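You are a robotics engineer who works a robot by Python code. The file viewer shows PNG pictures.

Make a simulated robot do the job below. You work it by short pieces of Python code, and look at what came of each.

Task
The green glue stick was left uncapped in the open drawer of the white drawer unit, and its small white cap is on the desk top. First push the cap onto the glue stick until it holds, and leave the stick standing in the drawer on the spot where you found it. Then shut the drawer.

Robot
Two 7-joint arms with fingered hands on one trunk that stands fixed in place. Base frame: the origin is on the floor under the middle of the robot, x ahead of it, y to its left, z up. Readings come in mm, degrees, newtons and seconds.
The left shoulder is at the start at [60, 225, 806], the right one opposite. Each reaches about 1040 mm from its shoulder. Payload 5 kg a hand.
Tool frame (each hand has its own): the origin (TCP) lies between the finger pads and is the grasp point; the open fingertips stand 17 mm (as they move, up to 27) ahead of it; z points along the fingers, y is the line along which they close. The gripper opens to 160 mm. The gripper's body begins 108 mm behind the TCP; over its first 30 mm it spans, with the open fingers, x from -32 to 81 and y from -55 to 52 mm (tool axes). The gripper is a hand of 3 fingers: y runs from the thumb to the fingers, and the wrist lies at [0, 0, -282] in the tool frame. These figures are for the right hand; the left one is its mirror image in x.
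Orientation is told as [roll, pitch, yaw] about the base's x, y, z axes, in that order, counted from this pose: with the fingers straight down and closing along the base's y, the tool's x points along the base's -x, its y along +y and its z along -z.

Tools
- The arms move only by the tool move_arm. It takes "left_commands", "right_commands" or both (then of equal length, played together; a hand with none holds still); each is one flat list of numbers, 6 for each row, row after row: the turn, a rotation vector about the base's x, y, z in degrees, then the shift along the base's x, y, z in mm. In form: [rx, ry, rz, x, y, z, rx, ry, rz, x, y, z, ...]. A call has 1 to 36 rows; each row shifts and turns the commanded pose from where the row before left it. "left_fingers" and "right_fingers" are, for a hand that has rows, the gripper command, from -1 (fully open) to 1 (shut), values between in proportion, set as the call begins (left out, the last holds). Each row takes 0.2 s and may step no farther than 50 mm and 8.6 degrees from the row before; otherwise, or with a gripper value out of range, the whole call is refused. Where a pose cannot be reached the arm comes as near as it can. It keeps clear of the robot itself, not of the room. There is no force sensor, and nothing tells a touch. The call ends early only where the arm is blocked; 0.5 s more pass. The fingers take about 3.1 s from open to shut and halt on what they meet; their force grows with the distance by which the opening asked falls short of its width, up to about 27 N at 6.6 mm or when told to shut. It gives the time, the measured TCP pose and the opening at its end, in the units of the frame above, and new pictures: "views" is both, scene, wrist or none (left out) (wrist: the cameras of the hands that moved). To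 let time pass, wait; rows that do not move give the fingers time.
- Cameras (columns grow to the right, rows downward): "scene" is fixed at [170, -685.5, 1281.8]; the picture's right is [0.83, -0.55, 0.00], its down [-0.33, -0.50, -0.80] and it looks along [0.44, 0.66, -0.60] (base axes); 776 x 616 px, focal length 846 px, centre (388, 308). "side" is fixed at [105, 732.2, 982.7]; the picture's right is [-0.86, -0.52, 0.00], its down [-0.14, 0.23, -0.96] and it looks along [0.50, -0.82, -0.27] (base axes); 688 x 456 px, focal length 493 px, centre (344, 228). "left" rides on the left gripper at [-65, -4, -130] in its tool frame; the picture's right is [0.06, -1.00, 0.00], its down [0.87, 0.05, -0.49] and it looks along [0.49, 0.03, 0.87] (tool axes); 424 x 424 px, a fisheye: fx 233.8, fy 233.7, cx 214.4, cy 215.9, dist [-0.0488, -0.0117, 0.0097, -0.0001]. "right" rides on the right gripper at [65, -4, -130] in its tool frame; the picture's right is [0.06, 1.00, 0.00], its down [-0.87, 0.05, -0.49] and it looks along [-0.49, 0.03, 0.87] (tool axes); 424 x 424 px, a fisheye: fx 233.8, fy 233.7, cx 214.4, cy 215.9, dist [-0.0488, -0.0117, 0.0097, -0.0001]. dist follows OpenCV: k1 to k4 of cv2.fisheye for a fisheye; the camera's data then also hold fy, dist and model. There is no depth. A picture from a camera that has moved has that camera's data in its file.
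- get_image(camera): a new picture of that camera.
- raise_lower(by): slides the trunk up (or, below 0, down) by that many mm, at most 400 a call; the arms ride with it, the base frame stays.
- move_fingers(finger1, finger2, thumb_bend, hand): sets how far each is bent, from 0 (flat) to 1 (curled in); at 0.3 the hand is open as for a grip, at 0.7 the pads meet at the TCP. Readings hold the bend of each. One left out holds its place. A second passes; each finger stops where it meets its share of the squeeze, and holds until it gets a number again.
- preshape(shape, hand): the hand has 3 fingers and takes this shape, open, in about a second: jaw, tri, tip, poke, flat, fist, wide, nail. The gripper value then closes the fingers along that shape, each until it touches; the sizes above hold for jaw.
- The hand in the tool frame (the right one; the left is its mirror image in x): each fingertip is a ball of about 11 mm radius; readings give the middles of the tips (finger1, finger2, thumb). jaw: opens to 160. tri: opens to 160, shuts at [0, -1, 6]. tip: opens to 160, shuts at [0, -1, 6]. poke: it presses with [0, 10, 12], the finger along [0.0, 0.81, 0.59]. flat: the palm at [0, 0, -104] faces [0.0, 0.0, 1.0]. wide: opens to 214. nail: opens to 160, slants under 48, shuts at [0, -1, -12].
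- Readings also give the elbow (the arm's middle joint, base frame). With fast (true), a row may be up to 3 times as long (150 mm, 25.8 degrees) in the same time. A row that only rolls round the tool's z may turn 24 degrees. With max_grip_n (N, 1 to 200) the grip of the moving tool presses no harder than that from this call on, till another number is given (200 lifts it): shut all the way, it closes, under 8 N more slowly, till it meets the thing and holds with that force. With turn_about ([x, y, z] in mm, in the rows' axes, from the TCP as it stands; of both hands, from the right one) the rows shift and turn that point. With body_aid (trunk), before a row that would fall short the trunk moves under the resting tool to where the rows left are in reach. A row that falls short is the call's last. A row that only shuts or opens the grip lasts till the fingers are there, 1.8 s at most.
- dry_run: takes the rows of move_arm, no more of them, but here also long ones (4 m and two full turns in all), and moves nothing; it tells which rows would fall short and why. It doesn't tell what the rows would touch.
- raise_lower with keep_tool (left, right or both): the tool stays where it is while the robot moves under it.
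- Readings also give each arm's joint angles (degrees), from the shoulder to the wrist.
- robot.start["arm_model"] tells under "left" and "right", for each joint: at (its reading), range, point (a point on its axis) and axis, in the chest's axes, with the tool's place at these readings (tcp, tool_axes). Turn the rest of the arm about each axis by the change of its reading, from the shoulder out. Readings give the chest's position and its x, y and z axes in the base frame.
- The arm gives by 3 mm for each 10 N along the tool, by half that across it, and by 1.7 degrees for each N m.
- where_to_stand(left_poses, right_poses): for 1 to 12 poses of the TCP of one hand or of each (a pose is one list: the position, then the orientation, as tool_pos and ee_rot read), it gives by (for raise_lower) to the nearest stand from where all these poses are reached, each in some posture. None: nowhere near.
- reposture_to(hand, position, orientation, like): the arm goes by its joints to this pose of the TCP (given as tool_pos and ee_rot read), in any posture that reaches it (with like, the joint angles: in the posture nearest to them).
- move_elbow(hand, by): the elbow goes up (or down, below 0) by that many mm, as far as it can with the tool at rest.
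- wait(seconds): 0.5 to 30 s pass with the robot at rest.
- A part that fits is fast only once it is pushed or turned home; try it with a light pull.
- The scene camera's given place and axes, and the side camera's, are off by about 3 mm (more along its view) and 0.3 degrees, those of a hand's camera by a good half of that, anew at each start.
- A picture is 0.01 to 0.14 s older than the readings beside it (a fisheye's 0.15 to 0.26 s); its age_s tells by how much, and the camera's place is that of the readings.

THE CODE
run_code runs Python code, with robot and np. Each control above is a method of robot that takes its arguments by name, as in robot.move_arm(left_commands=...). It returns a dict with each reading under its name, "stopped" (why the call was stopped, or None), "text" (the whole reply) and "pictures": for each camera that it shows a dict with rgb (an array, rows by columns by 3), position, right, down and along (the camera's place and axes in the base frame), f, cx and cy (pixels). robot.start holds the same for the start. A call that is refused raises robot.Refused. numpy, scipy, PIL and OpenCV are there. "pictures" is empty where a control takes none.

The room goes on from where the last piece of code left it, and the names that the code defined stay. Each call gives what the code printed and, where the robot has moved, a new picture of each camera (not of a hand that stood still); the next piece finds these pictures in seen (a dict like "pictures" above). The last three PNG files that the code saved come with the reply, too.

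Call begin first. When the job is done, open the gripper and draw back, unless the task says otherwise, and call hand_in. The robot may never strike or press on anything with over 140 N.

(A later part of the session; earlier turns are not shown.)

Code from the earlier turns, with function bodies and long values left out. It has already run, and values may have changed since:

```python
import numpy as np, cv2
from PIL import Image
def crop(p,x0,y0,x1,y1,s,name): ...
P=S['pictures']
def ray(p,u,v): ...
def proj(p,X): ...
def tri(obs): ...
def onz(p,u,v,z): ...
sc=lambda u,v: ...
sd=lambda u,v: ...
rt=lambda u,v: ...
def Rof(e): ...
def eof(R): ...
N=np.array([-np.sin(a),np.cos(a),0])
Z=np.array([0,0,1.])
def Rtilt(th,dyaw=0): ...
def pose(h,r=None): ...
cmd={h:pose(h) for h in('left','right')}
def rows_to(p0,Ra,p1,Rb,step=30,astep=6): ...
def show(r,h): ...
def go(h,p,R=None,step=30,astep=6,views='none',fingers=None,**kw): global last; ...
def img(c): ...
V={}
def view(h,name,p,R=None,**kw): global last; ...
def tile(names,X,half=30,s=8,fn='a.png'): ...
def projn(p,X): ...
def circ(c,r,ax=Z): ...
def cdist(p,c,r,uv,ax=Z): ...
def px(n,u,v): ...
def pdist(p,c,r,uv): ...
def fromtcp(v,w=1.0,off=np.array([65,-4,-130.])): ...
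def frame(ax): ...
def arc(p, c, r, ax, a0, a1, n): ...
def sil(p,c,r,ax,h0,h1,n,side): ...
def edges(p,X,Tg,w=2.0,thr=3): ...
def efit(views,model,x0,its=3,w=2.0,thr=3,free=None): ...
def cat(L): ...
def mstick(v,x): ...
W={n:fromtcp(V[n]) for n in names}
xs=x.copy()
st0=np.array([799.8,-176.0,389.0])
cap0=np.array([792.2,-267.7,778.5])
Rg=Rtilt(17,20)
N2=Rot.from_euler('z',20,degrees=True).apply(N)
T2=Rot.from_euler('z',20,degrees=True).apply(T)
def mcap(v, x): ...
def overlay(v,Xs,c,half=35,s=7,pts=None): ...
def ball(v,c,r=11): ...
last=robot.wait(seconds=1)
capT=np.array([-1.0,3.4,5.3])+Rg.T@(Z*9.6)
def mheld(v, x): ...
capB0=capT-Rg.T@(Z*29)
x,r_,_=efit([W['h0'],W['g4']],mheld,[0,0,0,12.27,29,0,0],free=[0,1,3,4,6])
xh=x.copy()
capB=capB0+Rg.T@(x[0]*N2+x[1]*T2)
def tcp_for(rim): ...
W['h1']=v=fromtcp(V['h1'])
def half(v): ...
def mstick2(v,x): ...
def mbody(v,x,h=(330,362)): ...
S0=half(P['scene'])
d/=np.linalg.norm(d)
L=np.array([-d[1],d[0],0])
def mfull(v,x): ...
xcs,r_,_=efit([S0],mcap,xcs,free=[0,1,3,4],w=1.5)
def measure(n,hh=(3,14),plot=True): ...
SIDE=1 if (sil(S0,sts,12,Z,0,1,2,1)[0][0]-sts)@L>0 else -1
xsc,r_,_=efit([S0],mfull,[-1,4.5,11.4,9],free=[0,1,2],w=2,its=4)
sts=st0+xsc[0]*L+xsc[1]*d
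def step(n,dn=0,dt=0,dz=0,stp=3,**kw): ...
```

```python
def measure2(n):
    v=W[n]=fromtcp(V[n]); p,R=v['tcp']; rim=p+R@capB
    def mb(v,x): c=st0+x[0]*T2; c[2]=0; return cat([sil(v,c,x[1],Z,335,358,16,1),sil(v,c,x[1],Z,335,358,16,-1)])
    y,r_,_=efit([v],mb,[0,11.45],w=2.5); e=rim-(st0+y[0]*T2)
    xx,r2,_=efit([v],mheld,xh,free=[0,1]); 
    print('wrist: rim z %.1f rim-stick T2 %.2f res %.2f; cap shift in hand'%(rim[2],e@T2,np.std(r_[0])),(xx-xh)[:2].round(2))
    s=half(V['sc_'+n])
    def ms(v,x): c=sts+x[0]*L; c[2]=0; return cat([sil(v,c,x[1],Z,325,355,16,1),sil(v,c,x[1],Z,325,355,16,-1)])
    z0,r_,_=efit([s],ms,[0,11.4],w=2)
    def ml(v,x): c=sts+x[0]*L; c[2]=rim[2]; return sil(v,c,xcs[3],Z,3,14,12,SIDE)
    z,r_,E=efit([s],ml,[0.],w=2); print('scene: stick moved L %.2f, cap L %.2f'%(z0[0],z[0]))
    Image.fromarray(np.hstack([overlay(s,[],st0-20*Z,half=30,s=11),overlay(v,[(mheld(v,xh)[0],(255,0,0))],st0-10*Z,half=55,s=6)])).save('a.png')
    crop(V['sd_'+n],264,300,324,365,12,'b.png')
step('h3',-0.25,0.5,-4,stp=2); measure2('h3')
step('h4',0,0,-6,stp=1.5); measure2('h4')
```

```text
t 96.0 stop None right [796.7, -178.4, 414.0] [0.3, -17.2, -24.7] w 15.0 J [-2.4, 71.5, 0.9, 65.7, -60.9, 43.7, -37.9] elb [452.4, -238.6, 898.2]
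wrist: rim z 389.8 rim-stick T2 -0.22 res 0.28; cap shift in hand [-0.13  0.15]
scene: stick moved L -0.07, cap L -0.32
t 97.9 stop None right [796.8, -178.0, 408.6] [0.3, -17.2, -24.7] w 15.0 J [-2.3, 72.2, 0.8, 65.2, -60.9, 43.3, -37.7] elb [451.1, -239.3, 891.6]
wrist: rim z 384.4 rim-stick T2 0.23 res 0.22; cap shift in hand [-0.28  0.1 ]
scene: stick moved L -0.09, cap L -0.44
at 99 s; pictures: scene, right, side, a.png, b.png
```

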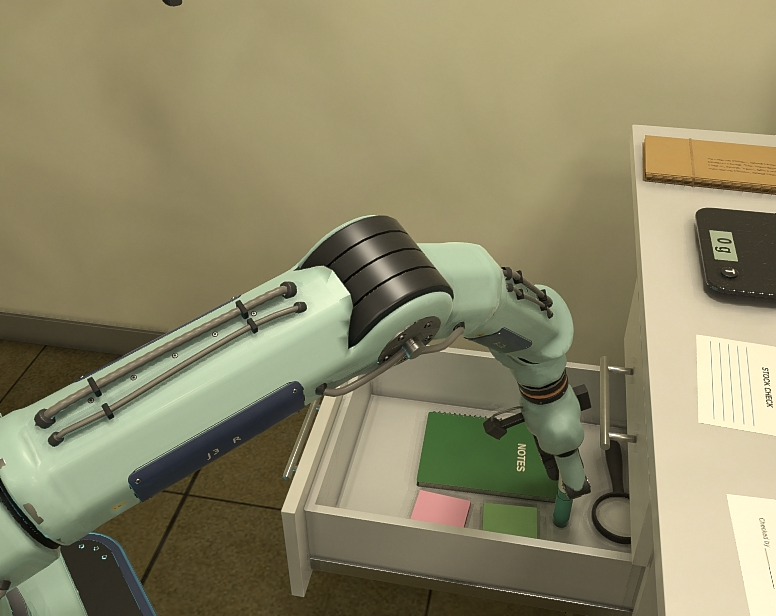

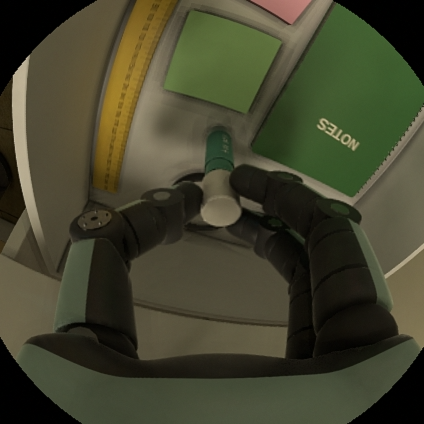

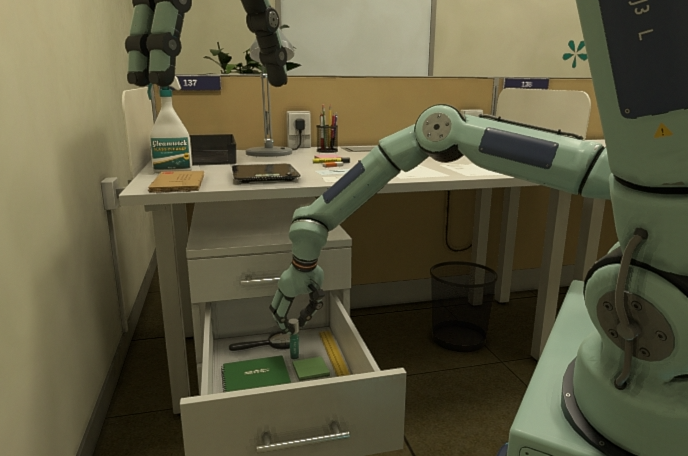

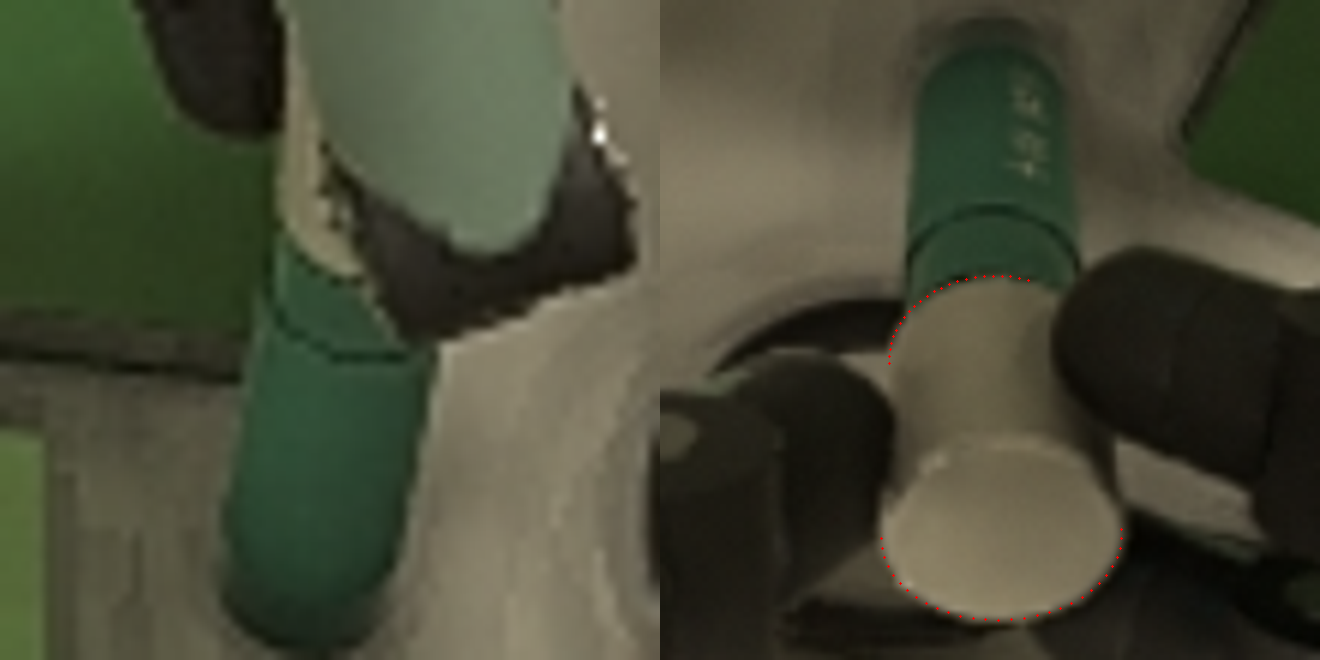

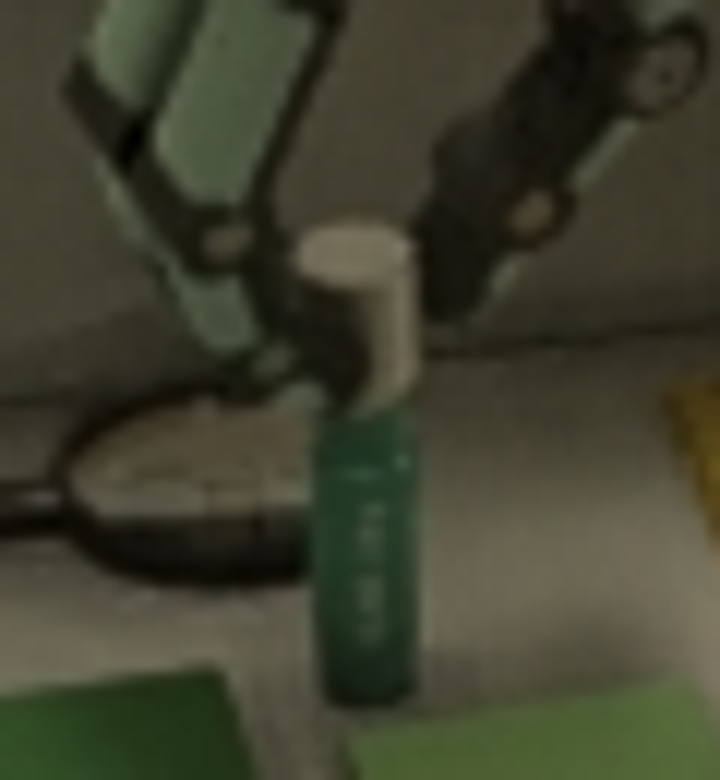

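```python
step('h5',0.4,-0.2,-4,stp=1); measure2('h5')
step('h6',0,0,-4,stp=1); measure2('h6'); print(cmd['right'][0],last['right_fingertips'])
```

```text
t 100.0 stop None right [796.4, -177.8, 405.8] [0.3, -17.2, -24.7] w 14.9 J [-2.3, 72.4, 0.6, 65.3, -61.0, 42.9, -37.3] elb [455.3, -239.7, 890.2]
wrist: rim z 381.6 rim-stick T2 -0.30 res 0.35; cap shift in hand [-0.25 -0.13]
scene: stick moved L 0.41, cap L 0.41
t 101.8 stop None right [796.5, -178.4, 404.3] [0.3, -17.1, -24.8] w 15.2 J [-2.1, 72.7, 0.7, 64.9, -60.9, 42.9, -37.5] elb [455.6, -238.9, 889.1]
wrist: rim z 380.1 rim-stick T2 -0.11 res 0.41; cap shift in hand [-0.74 -0.06]
scene: stick moved L 0.42, cap L -0.06
[ 797.34896249 -179.48913592  401.1760435 ] [[15.9, 17.3, 6.0], [-14.7, 16.8, 6.2], [-0.3, -18.3, 3.7]]
at 103 s; pictures: scene, right, side, a.png, b.png
```

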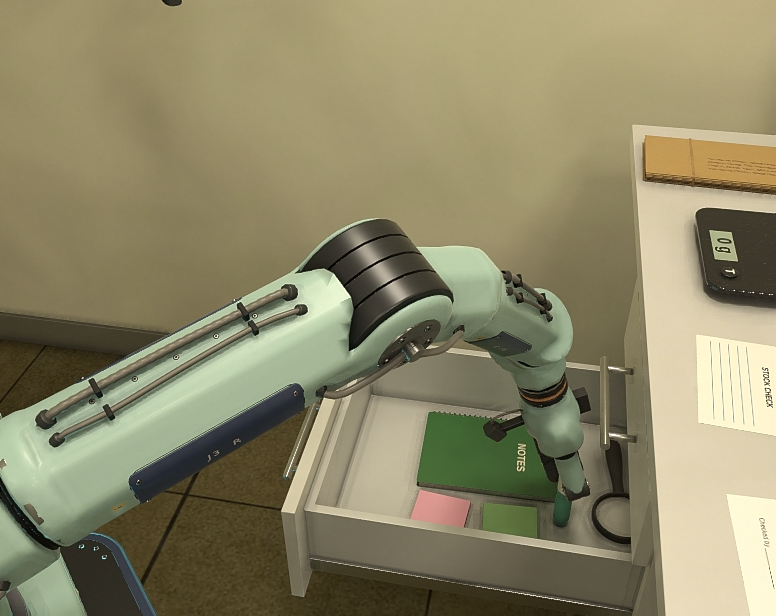

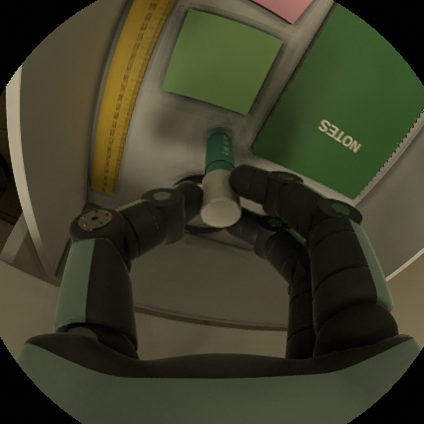

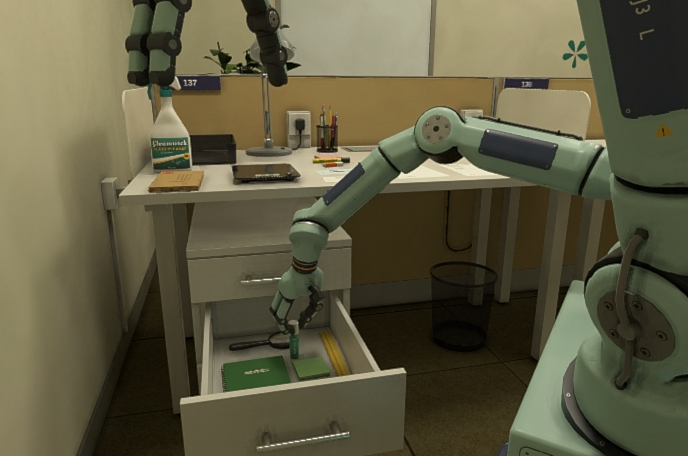

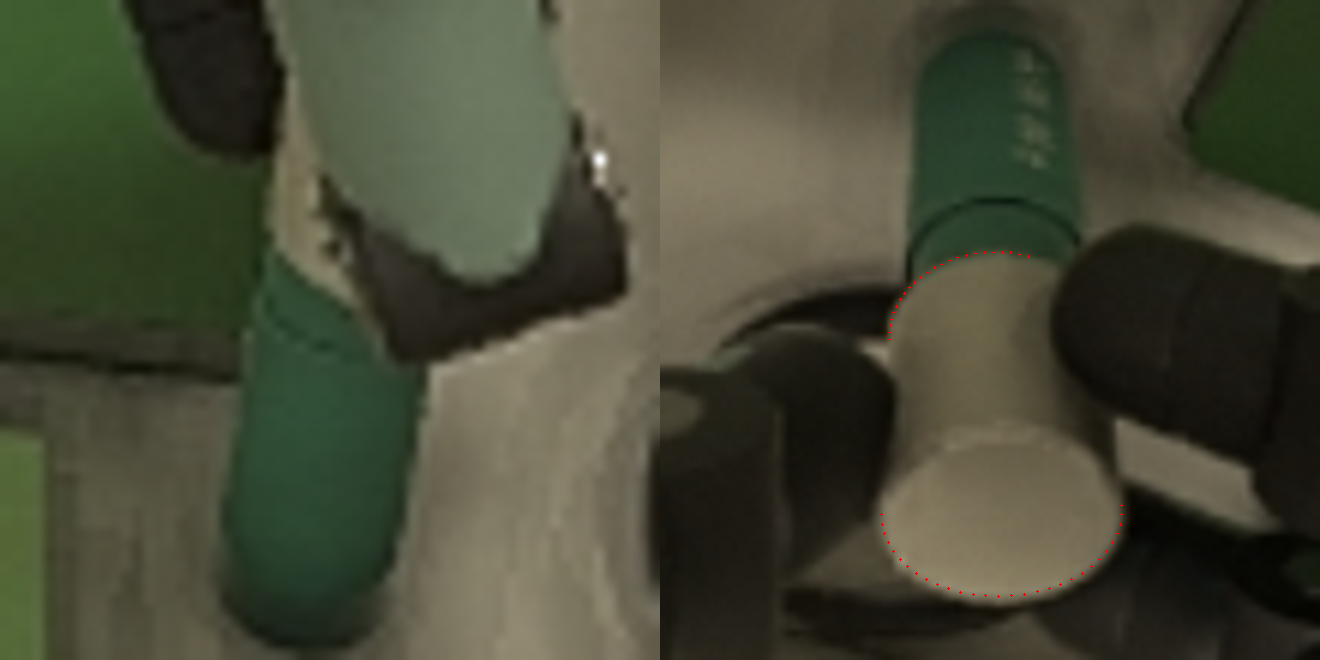

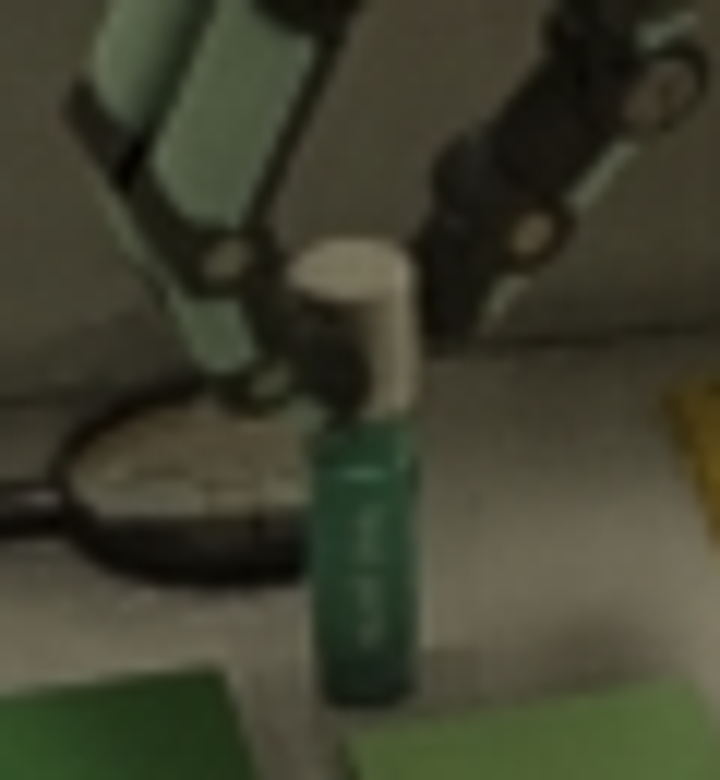

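```python
r=robot.move_arm(right_commands=[0.]*6*3,right_fingers=1,max_grip_n=25)
step('h7',0,0,-3,stp=1); measure2('h7'); print(cmd['right'][0],last['right_tool_pos'],last['right_fingertips'])
```

```text
t 104.1 stop None right [797.4, -177.9, 403.7] [0.6, -17.1, -24.9] w 15.3 J [-2.0, 72.8, 0.8, 64.8, -60.8, 42.8, -37.6] elb [453.9, -238.1, 889.5]
wrist: rim z 379.6 rim-stick T2 -0.35 res 0.38; cap shift in hand [-1.04  0.08]
scene: stick moved L 0.16, cap L -0.54
[ 797.34896249 -179.48913592  398.1760435 ] [797.4, -177.9, 403.7] [[15.9, 17.3, 6.0], [-15.4, 15.7, 6.2], [-0.3, -18.3, 3.7]]
at 105 s; pictures: scene, side, a.png, b.png
```

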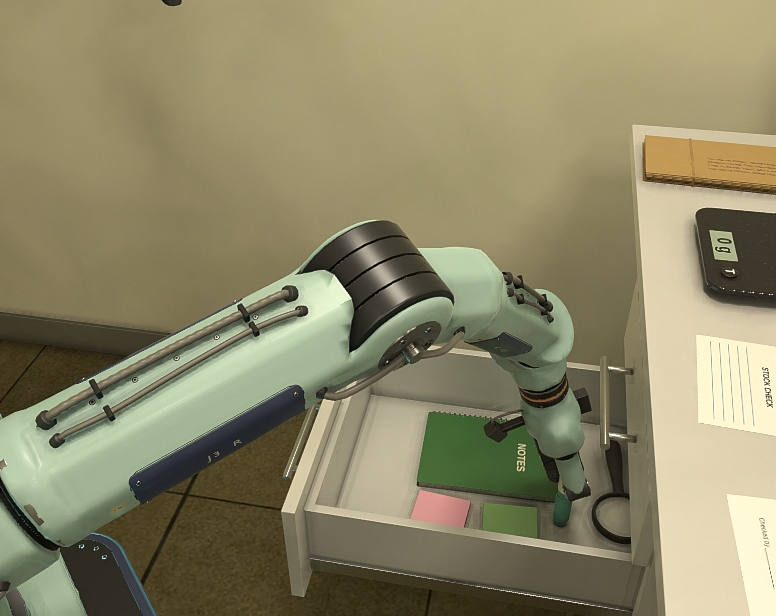

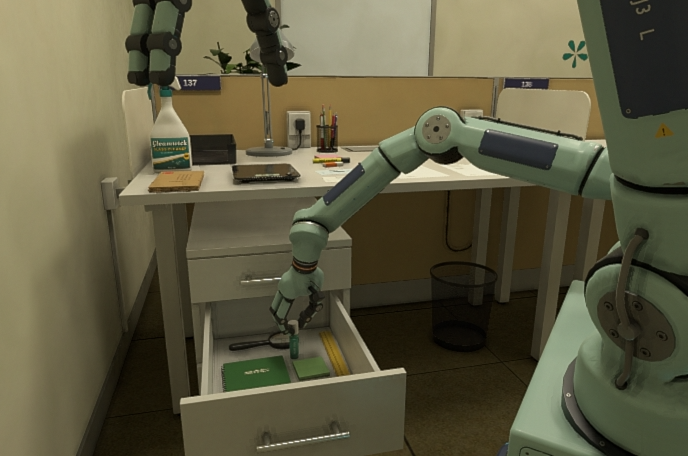

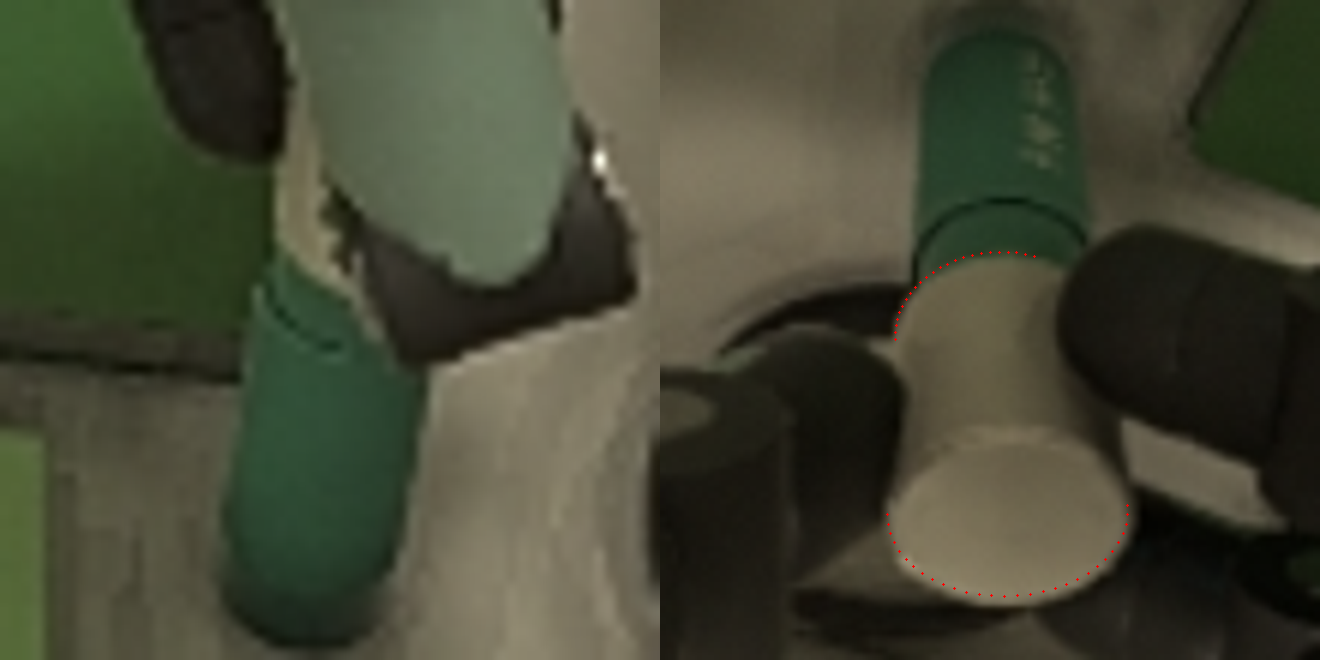

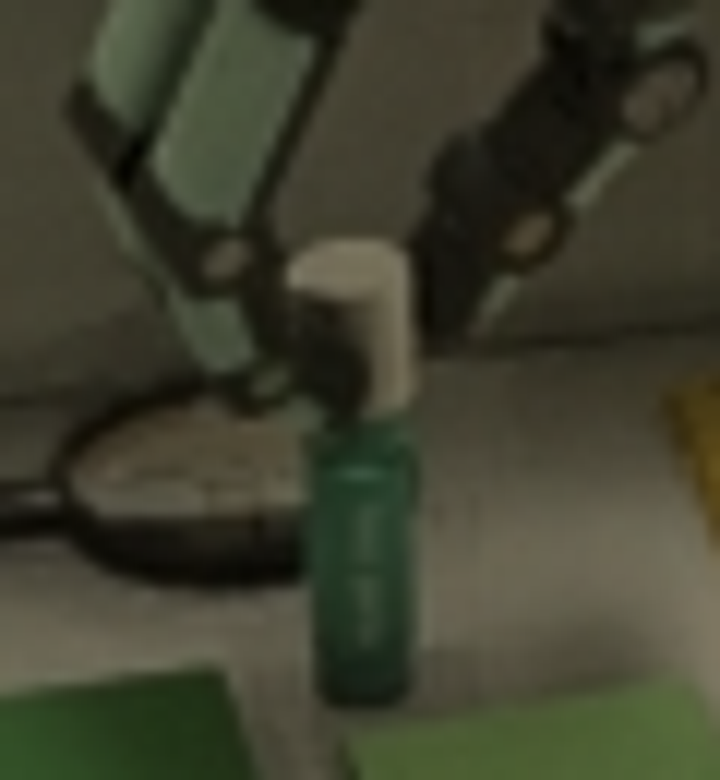

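```python
def mt(v,x):
    c=sts+x[0]*L; c[2]=313; ax=Z+x[2]*L; return cat([sil(v,c,x[1],ax,8,50,24,1),sil(v,c,x[1],ax,8,50,24,-1)])
for n in ['h1','h2','h3','h4','h5','h6','h7']:
    z,r_,_=efit([half(V['sc_'+n])],mt,[0,11.4,0],w=2); print(n,'base L %.2f top L %.2f r %.2f'%(z[0],z[0]+68*z[2],z[1]),np.std(r_[0]).round(2))
def gam(im): return (255*np.clip(im/150.,0,1)**0.9).astype(np.uint8)
ims=[gam(np.array(Image.fromarray(V[n]['rgb'][120:235,190:250]).resize((300,575),Image.BICUBIC))) for n in ['h4','h5','h6','h7']]
Image.fromarray(np.hstack(ims)).save('a.png')
ims=[gam(np.array(Image.fromarray(V['sc_'+n]['rgb'][465:535,548:586]).resize((38*8,70*8),Image.BICUBIC))) for n in ['h4','h5','h6','h7']]
Image.fromarray(np.hstack(ims)).save('b.png')
ims=[gam(np.array(Image.fromarray(V[n]['rgb'][y0:y0+75,185:245]).resize((600,750),Image.LANCZOS))) for n,y0 in [('t3',185),('t4',205)]]
Image.fromarray(np.hstack(ims)).save('c.png')
```

```text
h1 base L -0.24 top L 0.30 r 11.42 0.31
h2 base L -0.33 top L 0.41 r 11.43 0.24
h3 base L -0.27 top L 0.42 r 11.47 0.23
h4 base L -0.29 top L 0.40 r 11.46 0.23
h5 base L -0.19 top L 1.41 r 11.41 0.25
h6 base L -0.07 top L 1.25 r 11.43 0.33
h7 base L -0.29 top L 1.19 r 11.48 0.35
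at 105 s; pictures: a.png, b.png, c.png
```

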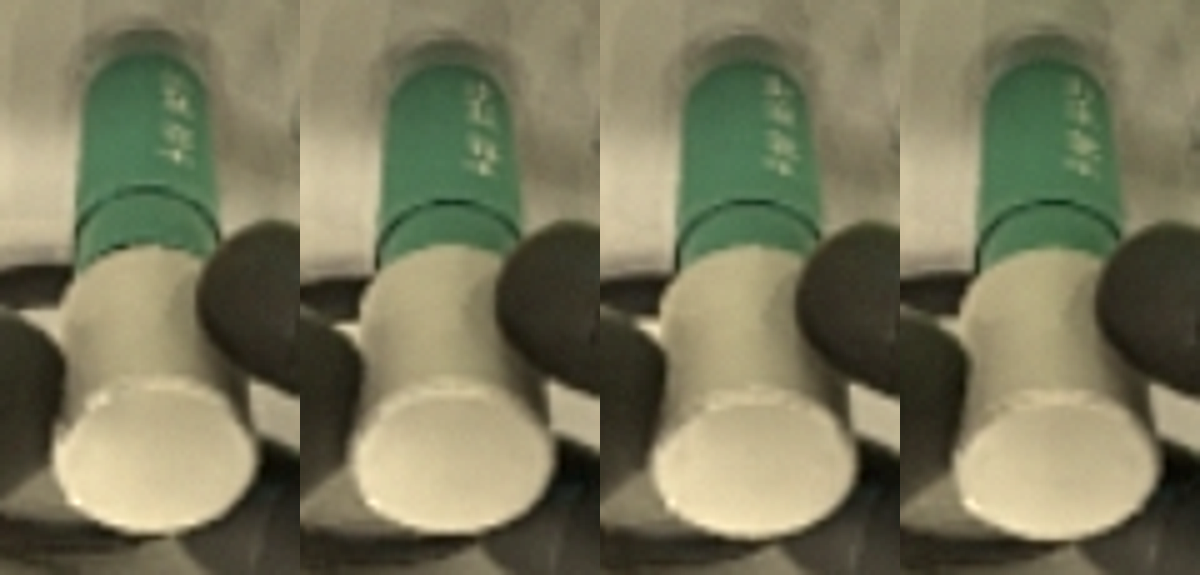

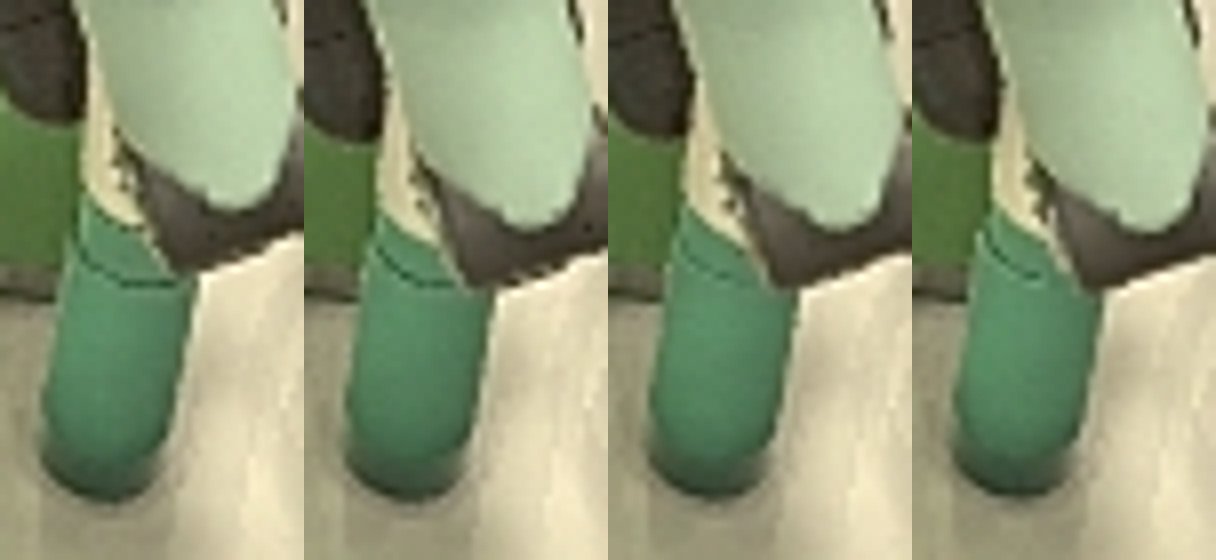

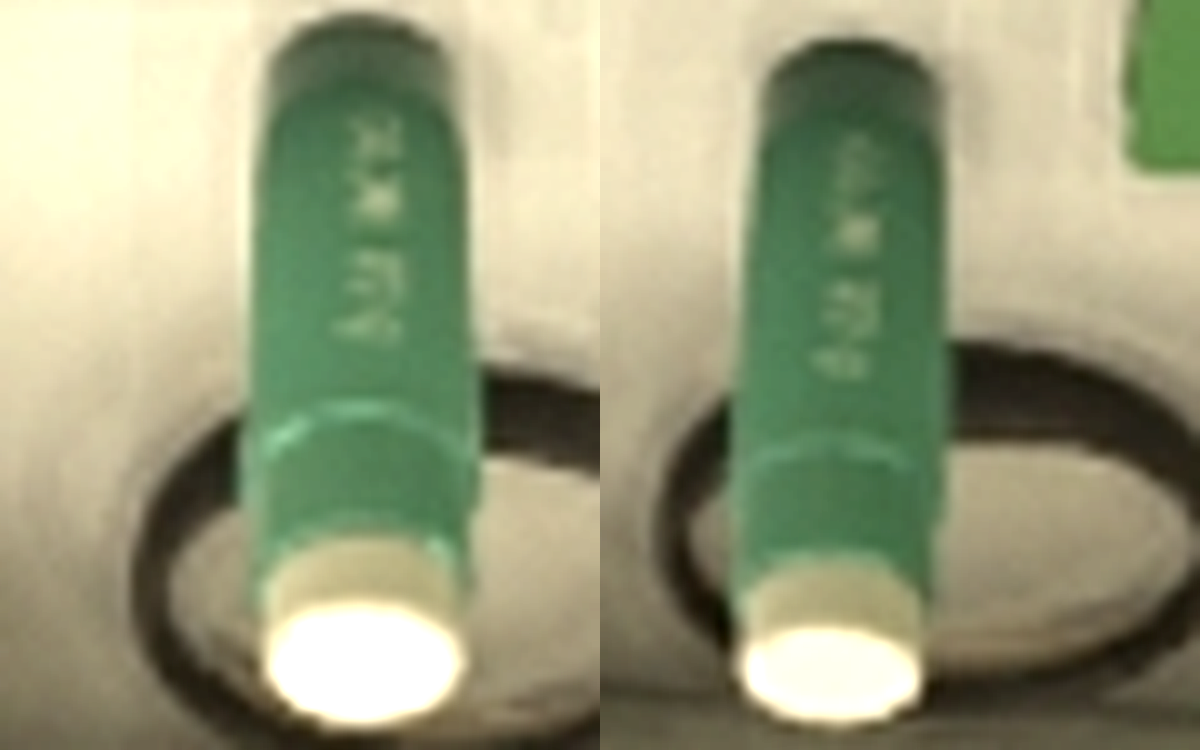

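```python
def report(n):
    v=W[n]=fromtcp(V[n]); p,R=v['tcp']
    z,r_,_=efit([half(V['sc_'+n])],mt,[0,11.4,0],w=2)
    xx,r2,_=efit([v],mheld,xh,free=[0,1,4,6],w=2.5)
    g=V[n]['rgb'][120:200,216:224].astype(float).mean(1); gr=g[:,1]-g[:,0]; br=g.sum(1)
    sh_=120+25+np.argmin(br[25:48]); 
    k=sh_-120; a_,b_,c_=br[k-1:k+2]; shf=sh_+0.5*(a_-c_)/(a_-2*b_+c_)
    print(n,'cmd z %.1f tcp z %.1f | stick base L %.2f top L %.2f | cap'%(cmd['right'][0][2],p[2],z[0]+.28,z[0]+68*z[2]-.4),(xx-xh)[[0,1,4,6]].round(2),'shoulder row %.1f'%shf)
def strip(ns):
    Image.fromarray(np.hstack([gam(np.array(Image.fromarray(V[n]['rgb'][120:235,190:250]).resize((300,575),Image.BICUBIC))) for n in ns])).save('a.png')
    Image.fromarray(np.hstack([gam(np.array(Image.fromarray(V['sc_'+n]['rgb'][465:535,548:586]).resize((38*8,70*8),Image.BICUBIC))) for n in ns])).save('b.png')
for n in['h4','h5','h6','h7']: report(n)
step('h8',0,0,6,stp=1); report('h8')
step('h9',0,0,4,stp=1); report('h9')
strip(['h4','h7','h8','h9'])
```

```text
h4 cmd z 398.2 tcp z 408.6 | stick base L -0.01 top L 0.00 | cap [-0.41 -0.06 -0.19  0.01] shoulder row 157.6
h5 cmd z 398.2 tcp z 405.8 | stick base L 0.09 top L 1.01 | cap [-0.13 -0.11  0.19 -0.  ] shoulder row 160.1
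h6 cmd z 398.2 tcp z 404.3 | stick base L 0.21 top L 0.85 | cap [-0.33 -0.17  0.77  0.01] shoulder row 160.1
h7 cmd z 398.2 tcp z 403.7 | stick base L -0.01 top L 0.79 | cap [-0.66 -0.11  0.88  0.01] shoulder row 160.1
t 106.4 stop None right [796.9, -178.5, 404.3] [0.5, -17.1, -24.9] w 15.2 J [-2.2, 72.5, 0.6, 65.3, -60.9, 42.8, -37.4] elb [453.9, -238.3, 887.9]
h8 cmd z 404.2 tcp z 404.3 | stick base L 0.15 top L 0.69 | cap [-0.67  0.02  0.46  0.02] shoulder row 160.4
t 108.4 stop None right [797.3, -177.5, 408.5] [0.3, -17.1, -24.8] w 15.0 J [-2.4, 72.3, 0.7, 65.1, -60.8, 43.3, -37.8] elb [451.2, -237.6, 890.5]
h9 cmd z 408.2 tcp z 408.5 | stick base L 0.12 top L 0.30 | cap [-0.74 -0.01 -0.06  0.02] shoulder row 158.2
at 109 s; pictures: scene, right, side, a.png, b.png
```

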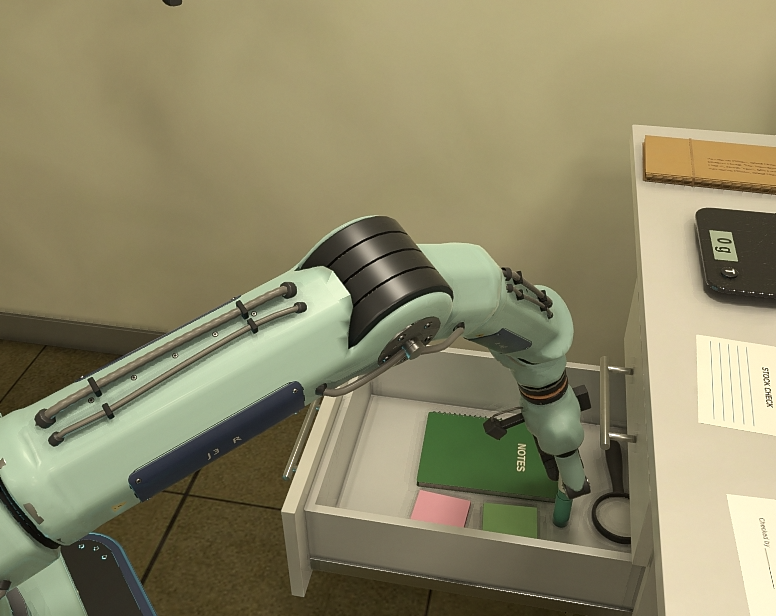

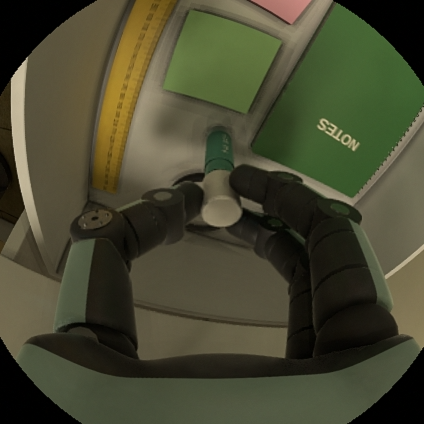

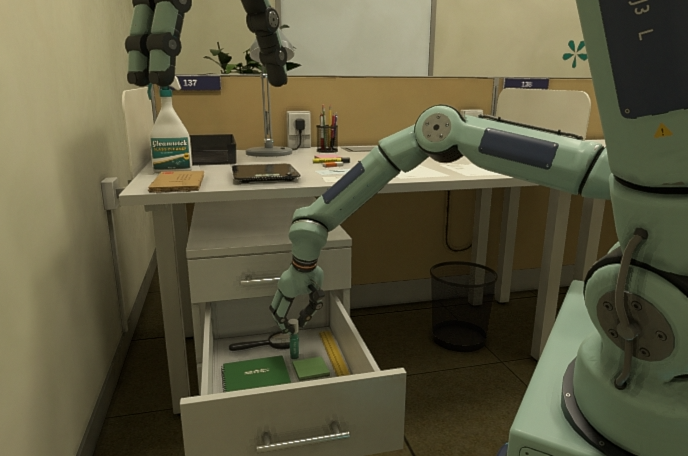

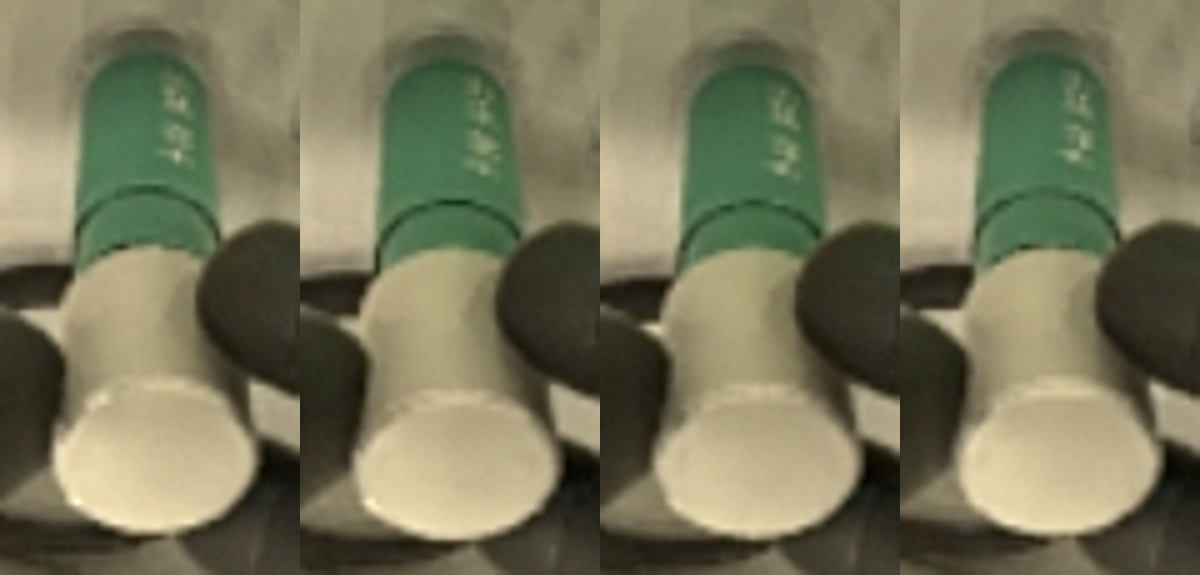

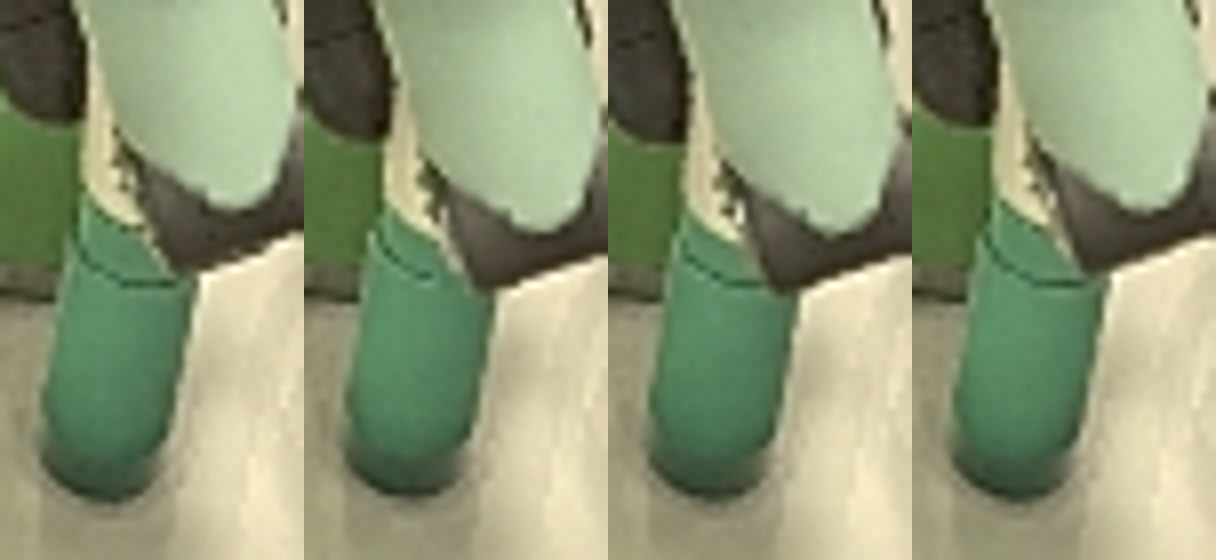

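```python
step('h10',0.9,0,0,stp=1); report('h10')
step('h11',0,0,-6,stp=1); report('h11')
strip(['h9','h10','h11','h7'])
```

```text
t 109.6 stop None right [797.0, -178.9, 407.5] [0.3, -17.1, -24.8] w 15.0 J [-2.4, 72.3, 0.6, 65.3, -60.8, 43.1, -37.5] elb [454.1, -236.9, 891.7]
h10 cmd z 408.2 tcp z 407.7 | stick base L 0.15 top L 0.28 | cap [-0.33  0.12  0.25  0.02] shoulder row 159.0
t 112.0 stop None right [795.8, -177.8, 404.2] [0.4, -17.2, -24.9] w 15.4 J [-2.3, 72.5, 0.5, 65.4, -60.8, 42.7, -37.2] elb [456.0, -240.0, 891.7]
h11 cmd z 402.2 tcp z 404.3 | stick base L 0.18 top L 0.87 | cap [-0.72 -0.07  0.43  0.03] shoulder row 161.8
at 113 s; pictures: scene, right, side, a.png, b.png
```

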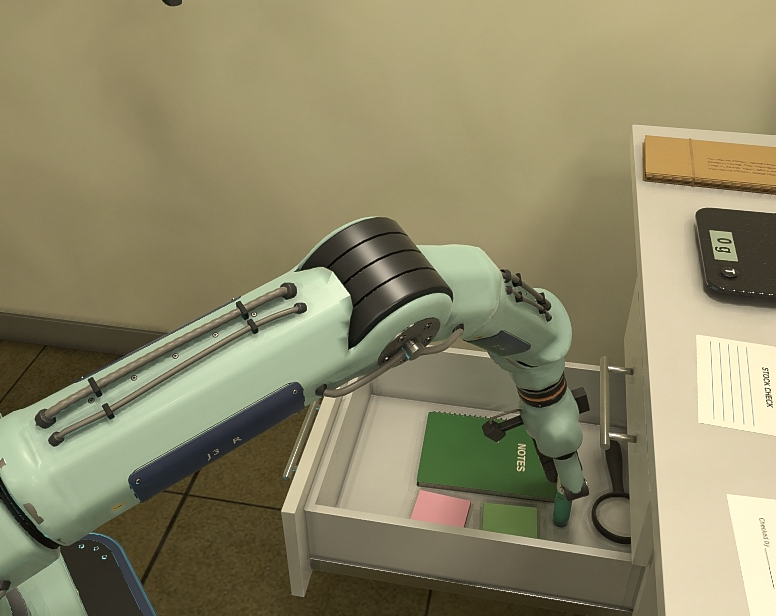

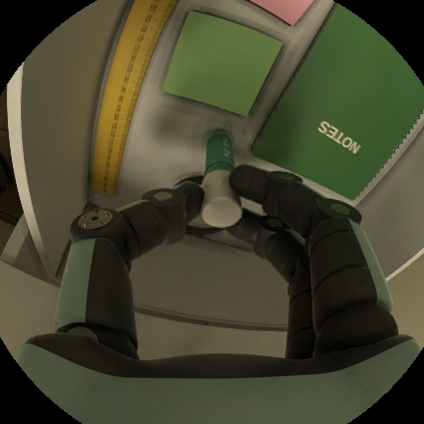

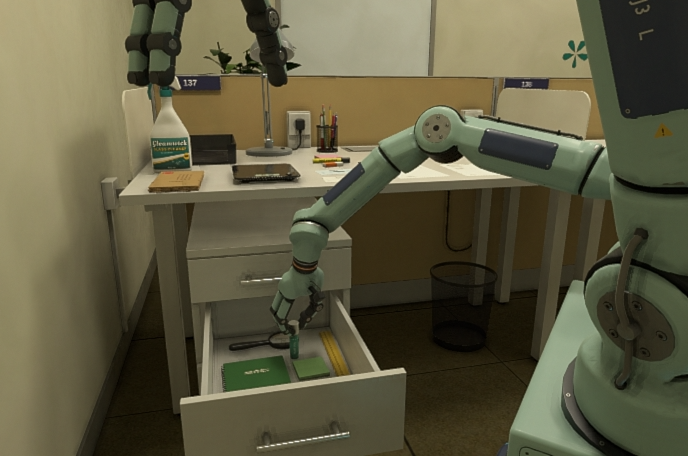

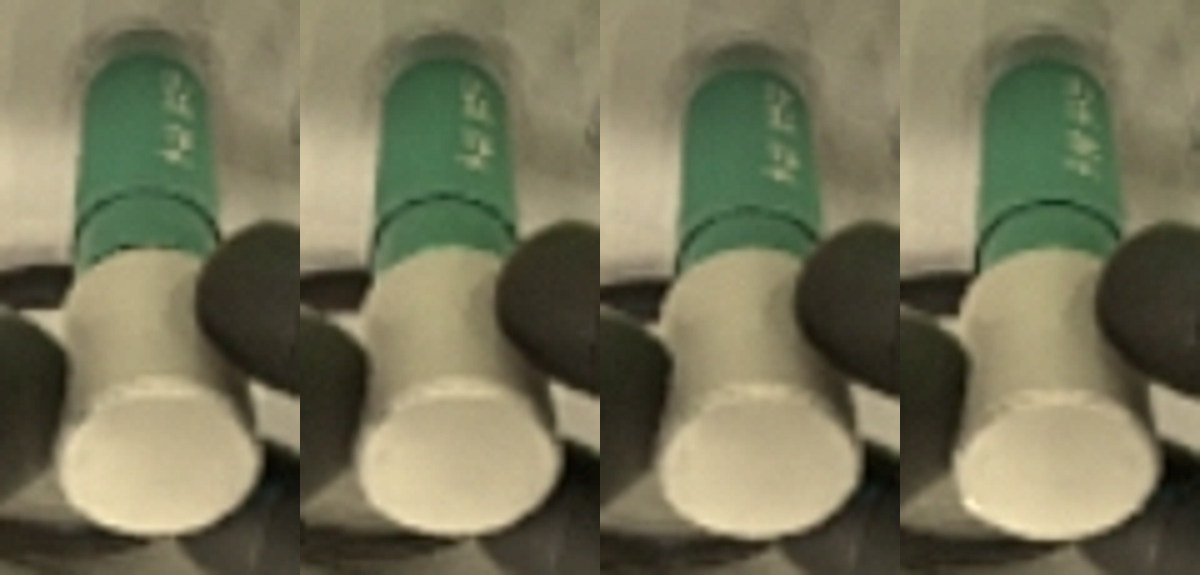

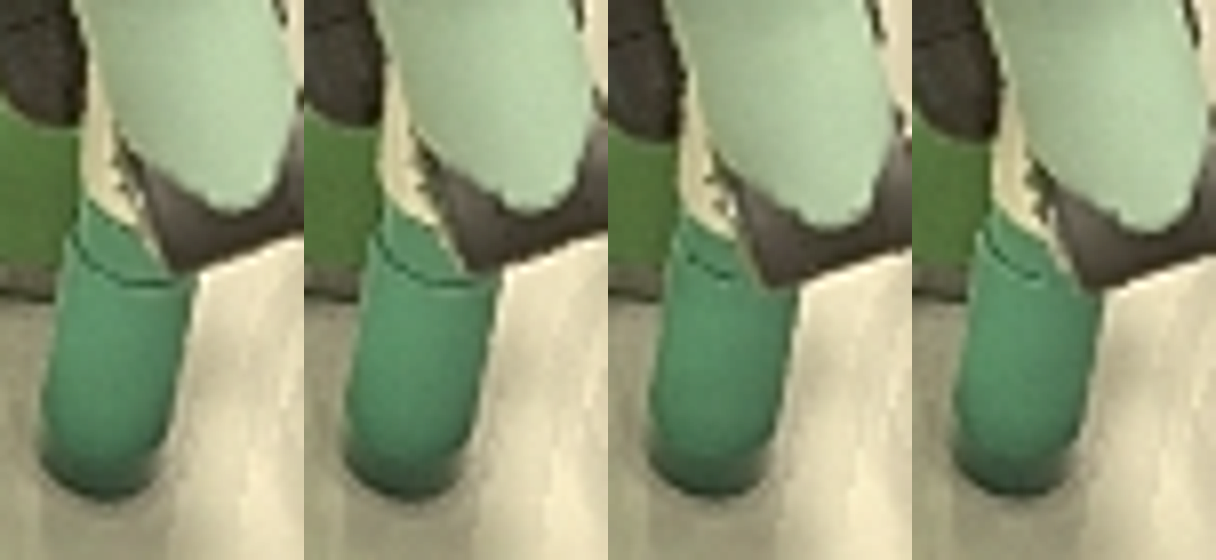

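```python
step('h12',0,0,6,stp=1); report('h12')
# neck radius from the wrist views
def mneck(v,x):
    c=np.array([x[0],x[1],0]); return cat([sil(v,c,x[2],Z,371.5,378.5,8,1),sil(v,c,x[2],Z,371.5,378.5,8,-1)])
for n in['s3','s4','s5','t1','t2','t3','t4']:
    y,_,_=efit([W[n]],mstick,xs,free=[0,1]); z,r_,_=efit([W[n]],mneck,[y[0],y[1],10.2],free=[2],w=1.5); print(n,'neck r',z[2].round(2),np.std(r_[0]).round(2))
def edgeL(s,r,z0,z1,side,w=2):
    def m(v,x): c=sts+x[0]*L; c[2]=0; return sil(v,c,r,Z,z0,z1,12,side)
    z,r_,E=efit([s],m,[0.],w=w); return round(z[0]+r*(1 if side==SIDE else -1),2)
print('start picture, edge positions along L: glue',edgeL(S0,9,382,388,SIDE),edgeL(S0,9,382,388,-SIDE),'neck',edgeL(S0,10.2,371,379,SIDE),edgeL(S0,10.2,371,379,-SIDE),'body',edgeL(S0,11.4,350,366,SIDE),edgeL(S0,11.4,350,366,-SIDE))
for n in['h2','h4','h5','h7','h9','h10','h11','h12']:
    s=half(V['sc_'+n]); p,R=V[n]['tcp']; rz=(p+R@capB)[2]
    def mb(v,x): c=st0+x[0]*T2; c[2]=0; return cat([sil(v,c,x[1],Z,350,366,16,1),sil(v,c,x[1],Z,350,366,16,-1)])
    y,r_,_=efit([W[n]],mb,[0,11.45],w=2.5); xx,r2,_=efit([W[n]],mheld,xh,free=[0,1,4,6],w=2.5)
    print(n,'cap left edge',edgeL(s,12.5,rz+2,rz+12,SIDE),'neck left',edgeL(s,10.2,370,376,SIDE),'T2 off',round((p+R@capB-st0)@T2-y[0]+(xx-xh)[1],2))
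crop(P['scene'],548,470,586,535,14,'a.png'); crop(V['sc_h12'],548,465,586,535,14,'b.png')
```

```text
t 114.4 stop None right [794.8, -178.1, 408.0] [0.3, -17.1, -24.8] w 14.8 J [-2.4, 72.2, 0.5, 65.5, -60.8, 43.0, -37.4] elb [454.8, -236.9, 893.1]
h12 cmd z 408.2 tcp z 408.0 | stick base L 0.10 top L 0.26 | cap [-0.65 -0.02  0.01  0.02] shoulder row 160.1
s3 neck r 10.62 0.21
s4 neck r 10.29 0.54
s5 neck r 10.4 0.37
t1 neck r 10.54 0.31
t2 neck r 10.54 0.56
t3 neck r 9.93 0.38
t4 neck r 9.92 0.44
start picture, edge positions along L: glue 9.07 -8.26 neck 8.33 -10.37 body 11.67 -11.37
h2 cap left edge 12.56 neck left 10.67 T2 off -0.08
h4 cap left edge 12.15 neck left 10.65 T2 off 0.07
h5 cap left edge 12.98 neck left 11.8 T2 off -0.27
h7 cap left edge 12.11 neck left 10.72 T2 off -0.22
h9 cap left edge 12.66 neck left 10.7 T2 off 0.19
h10 cap left edge 13.16 neck left 10.67 T2 off 0.53
h11 cap left edge 13.75 neck left 11.91 T2 off -0.33
h12 cap left edge 12.93 neck left 10.57 T2 off -0.69
at 115 s; pictures: scene, side, a.png, b.png
```

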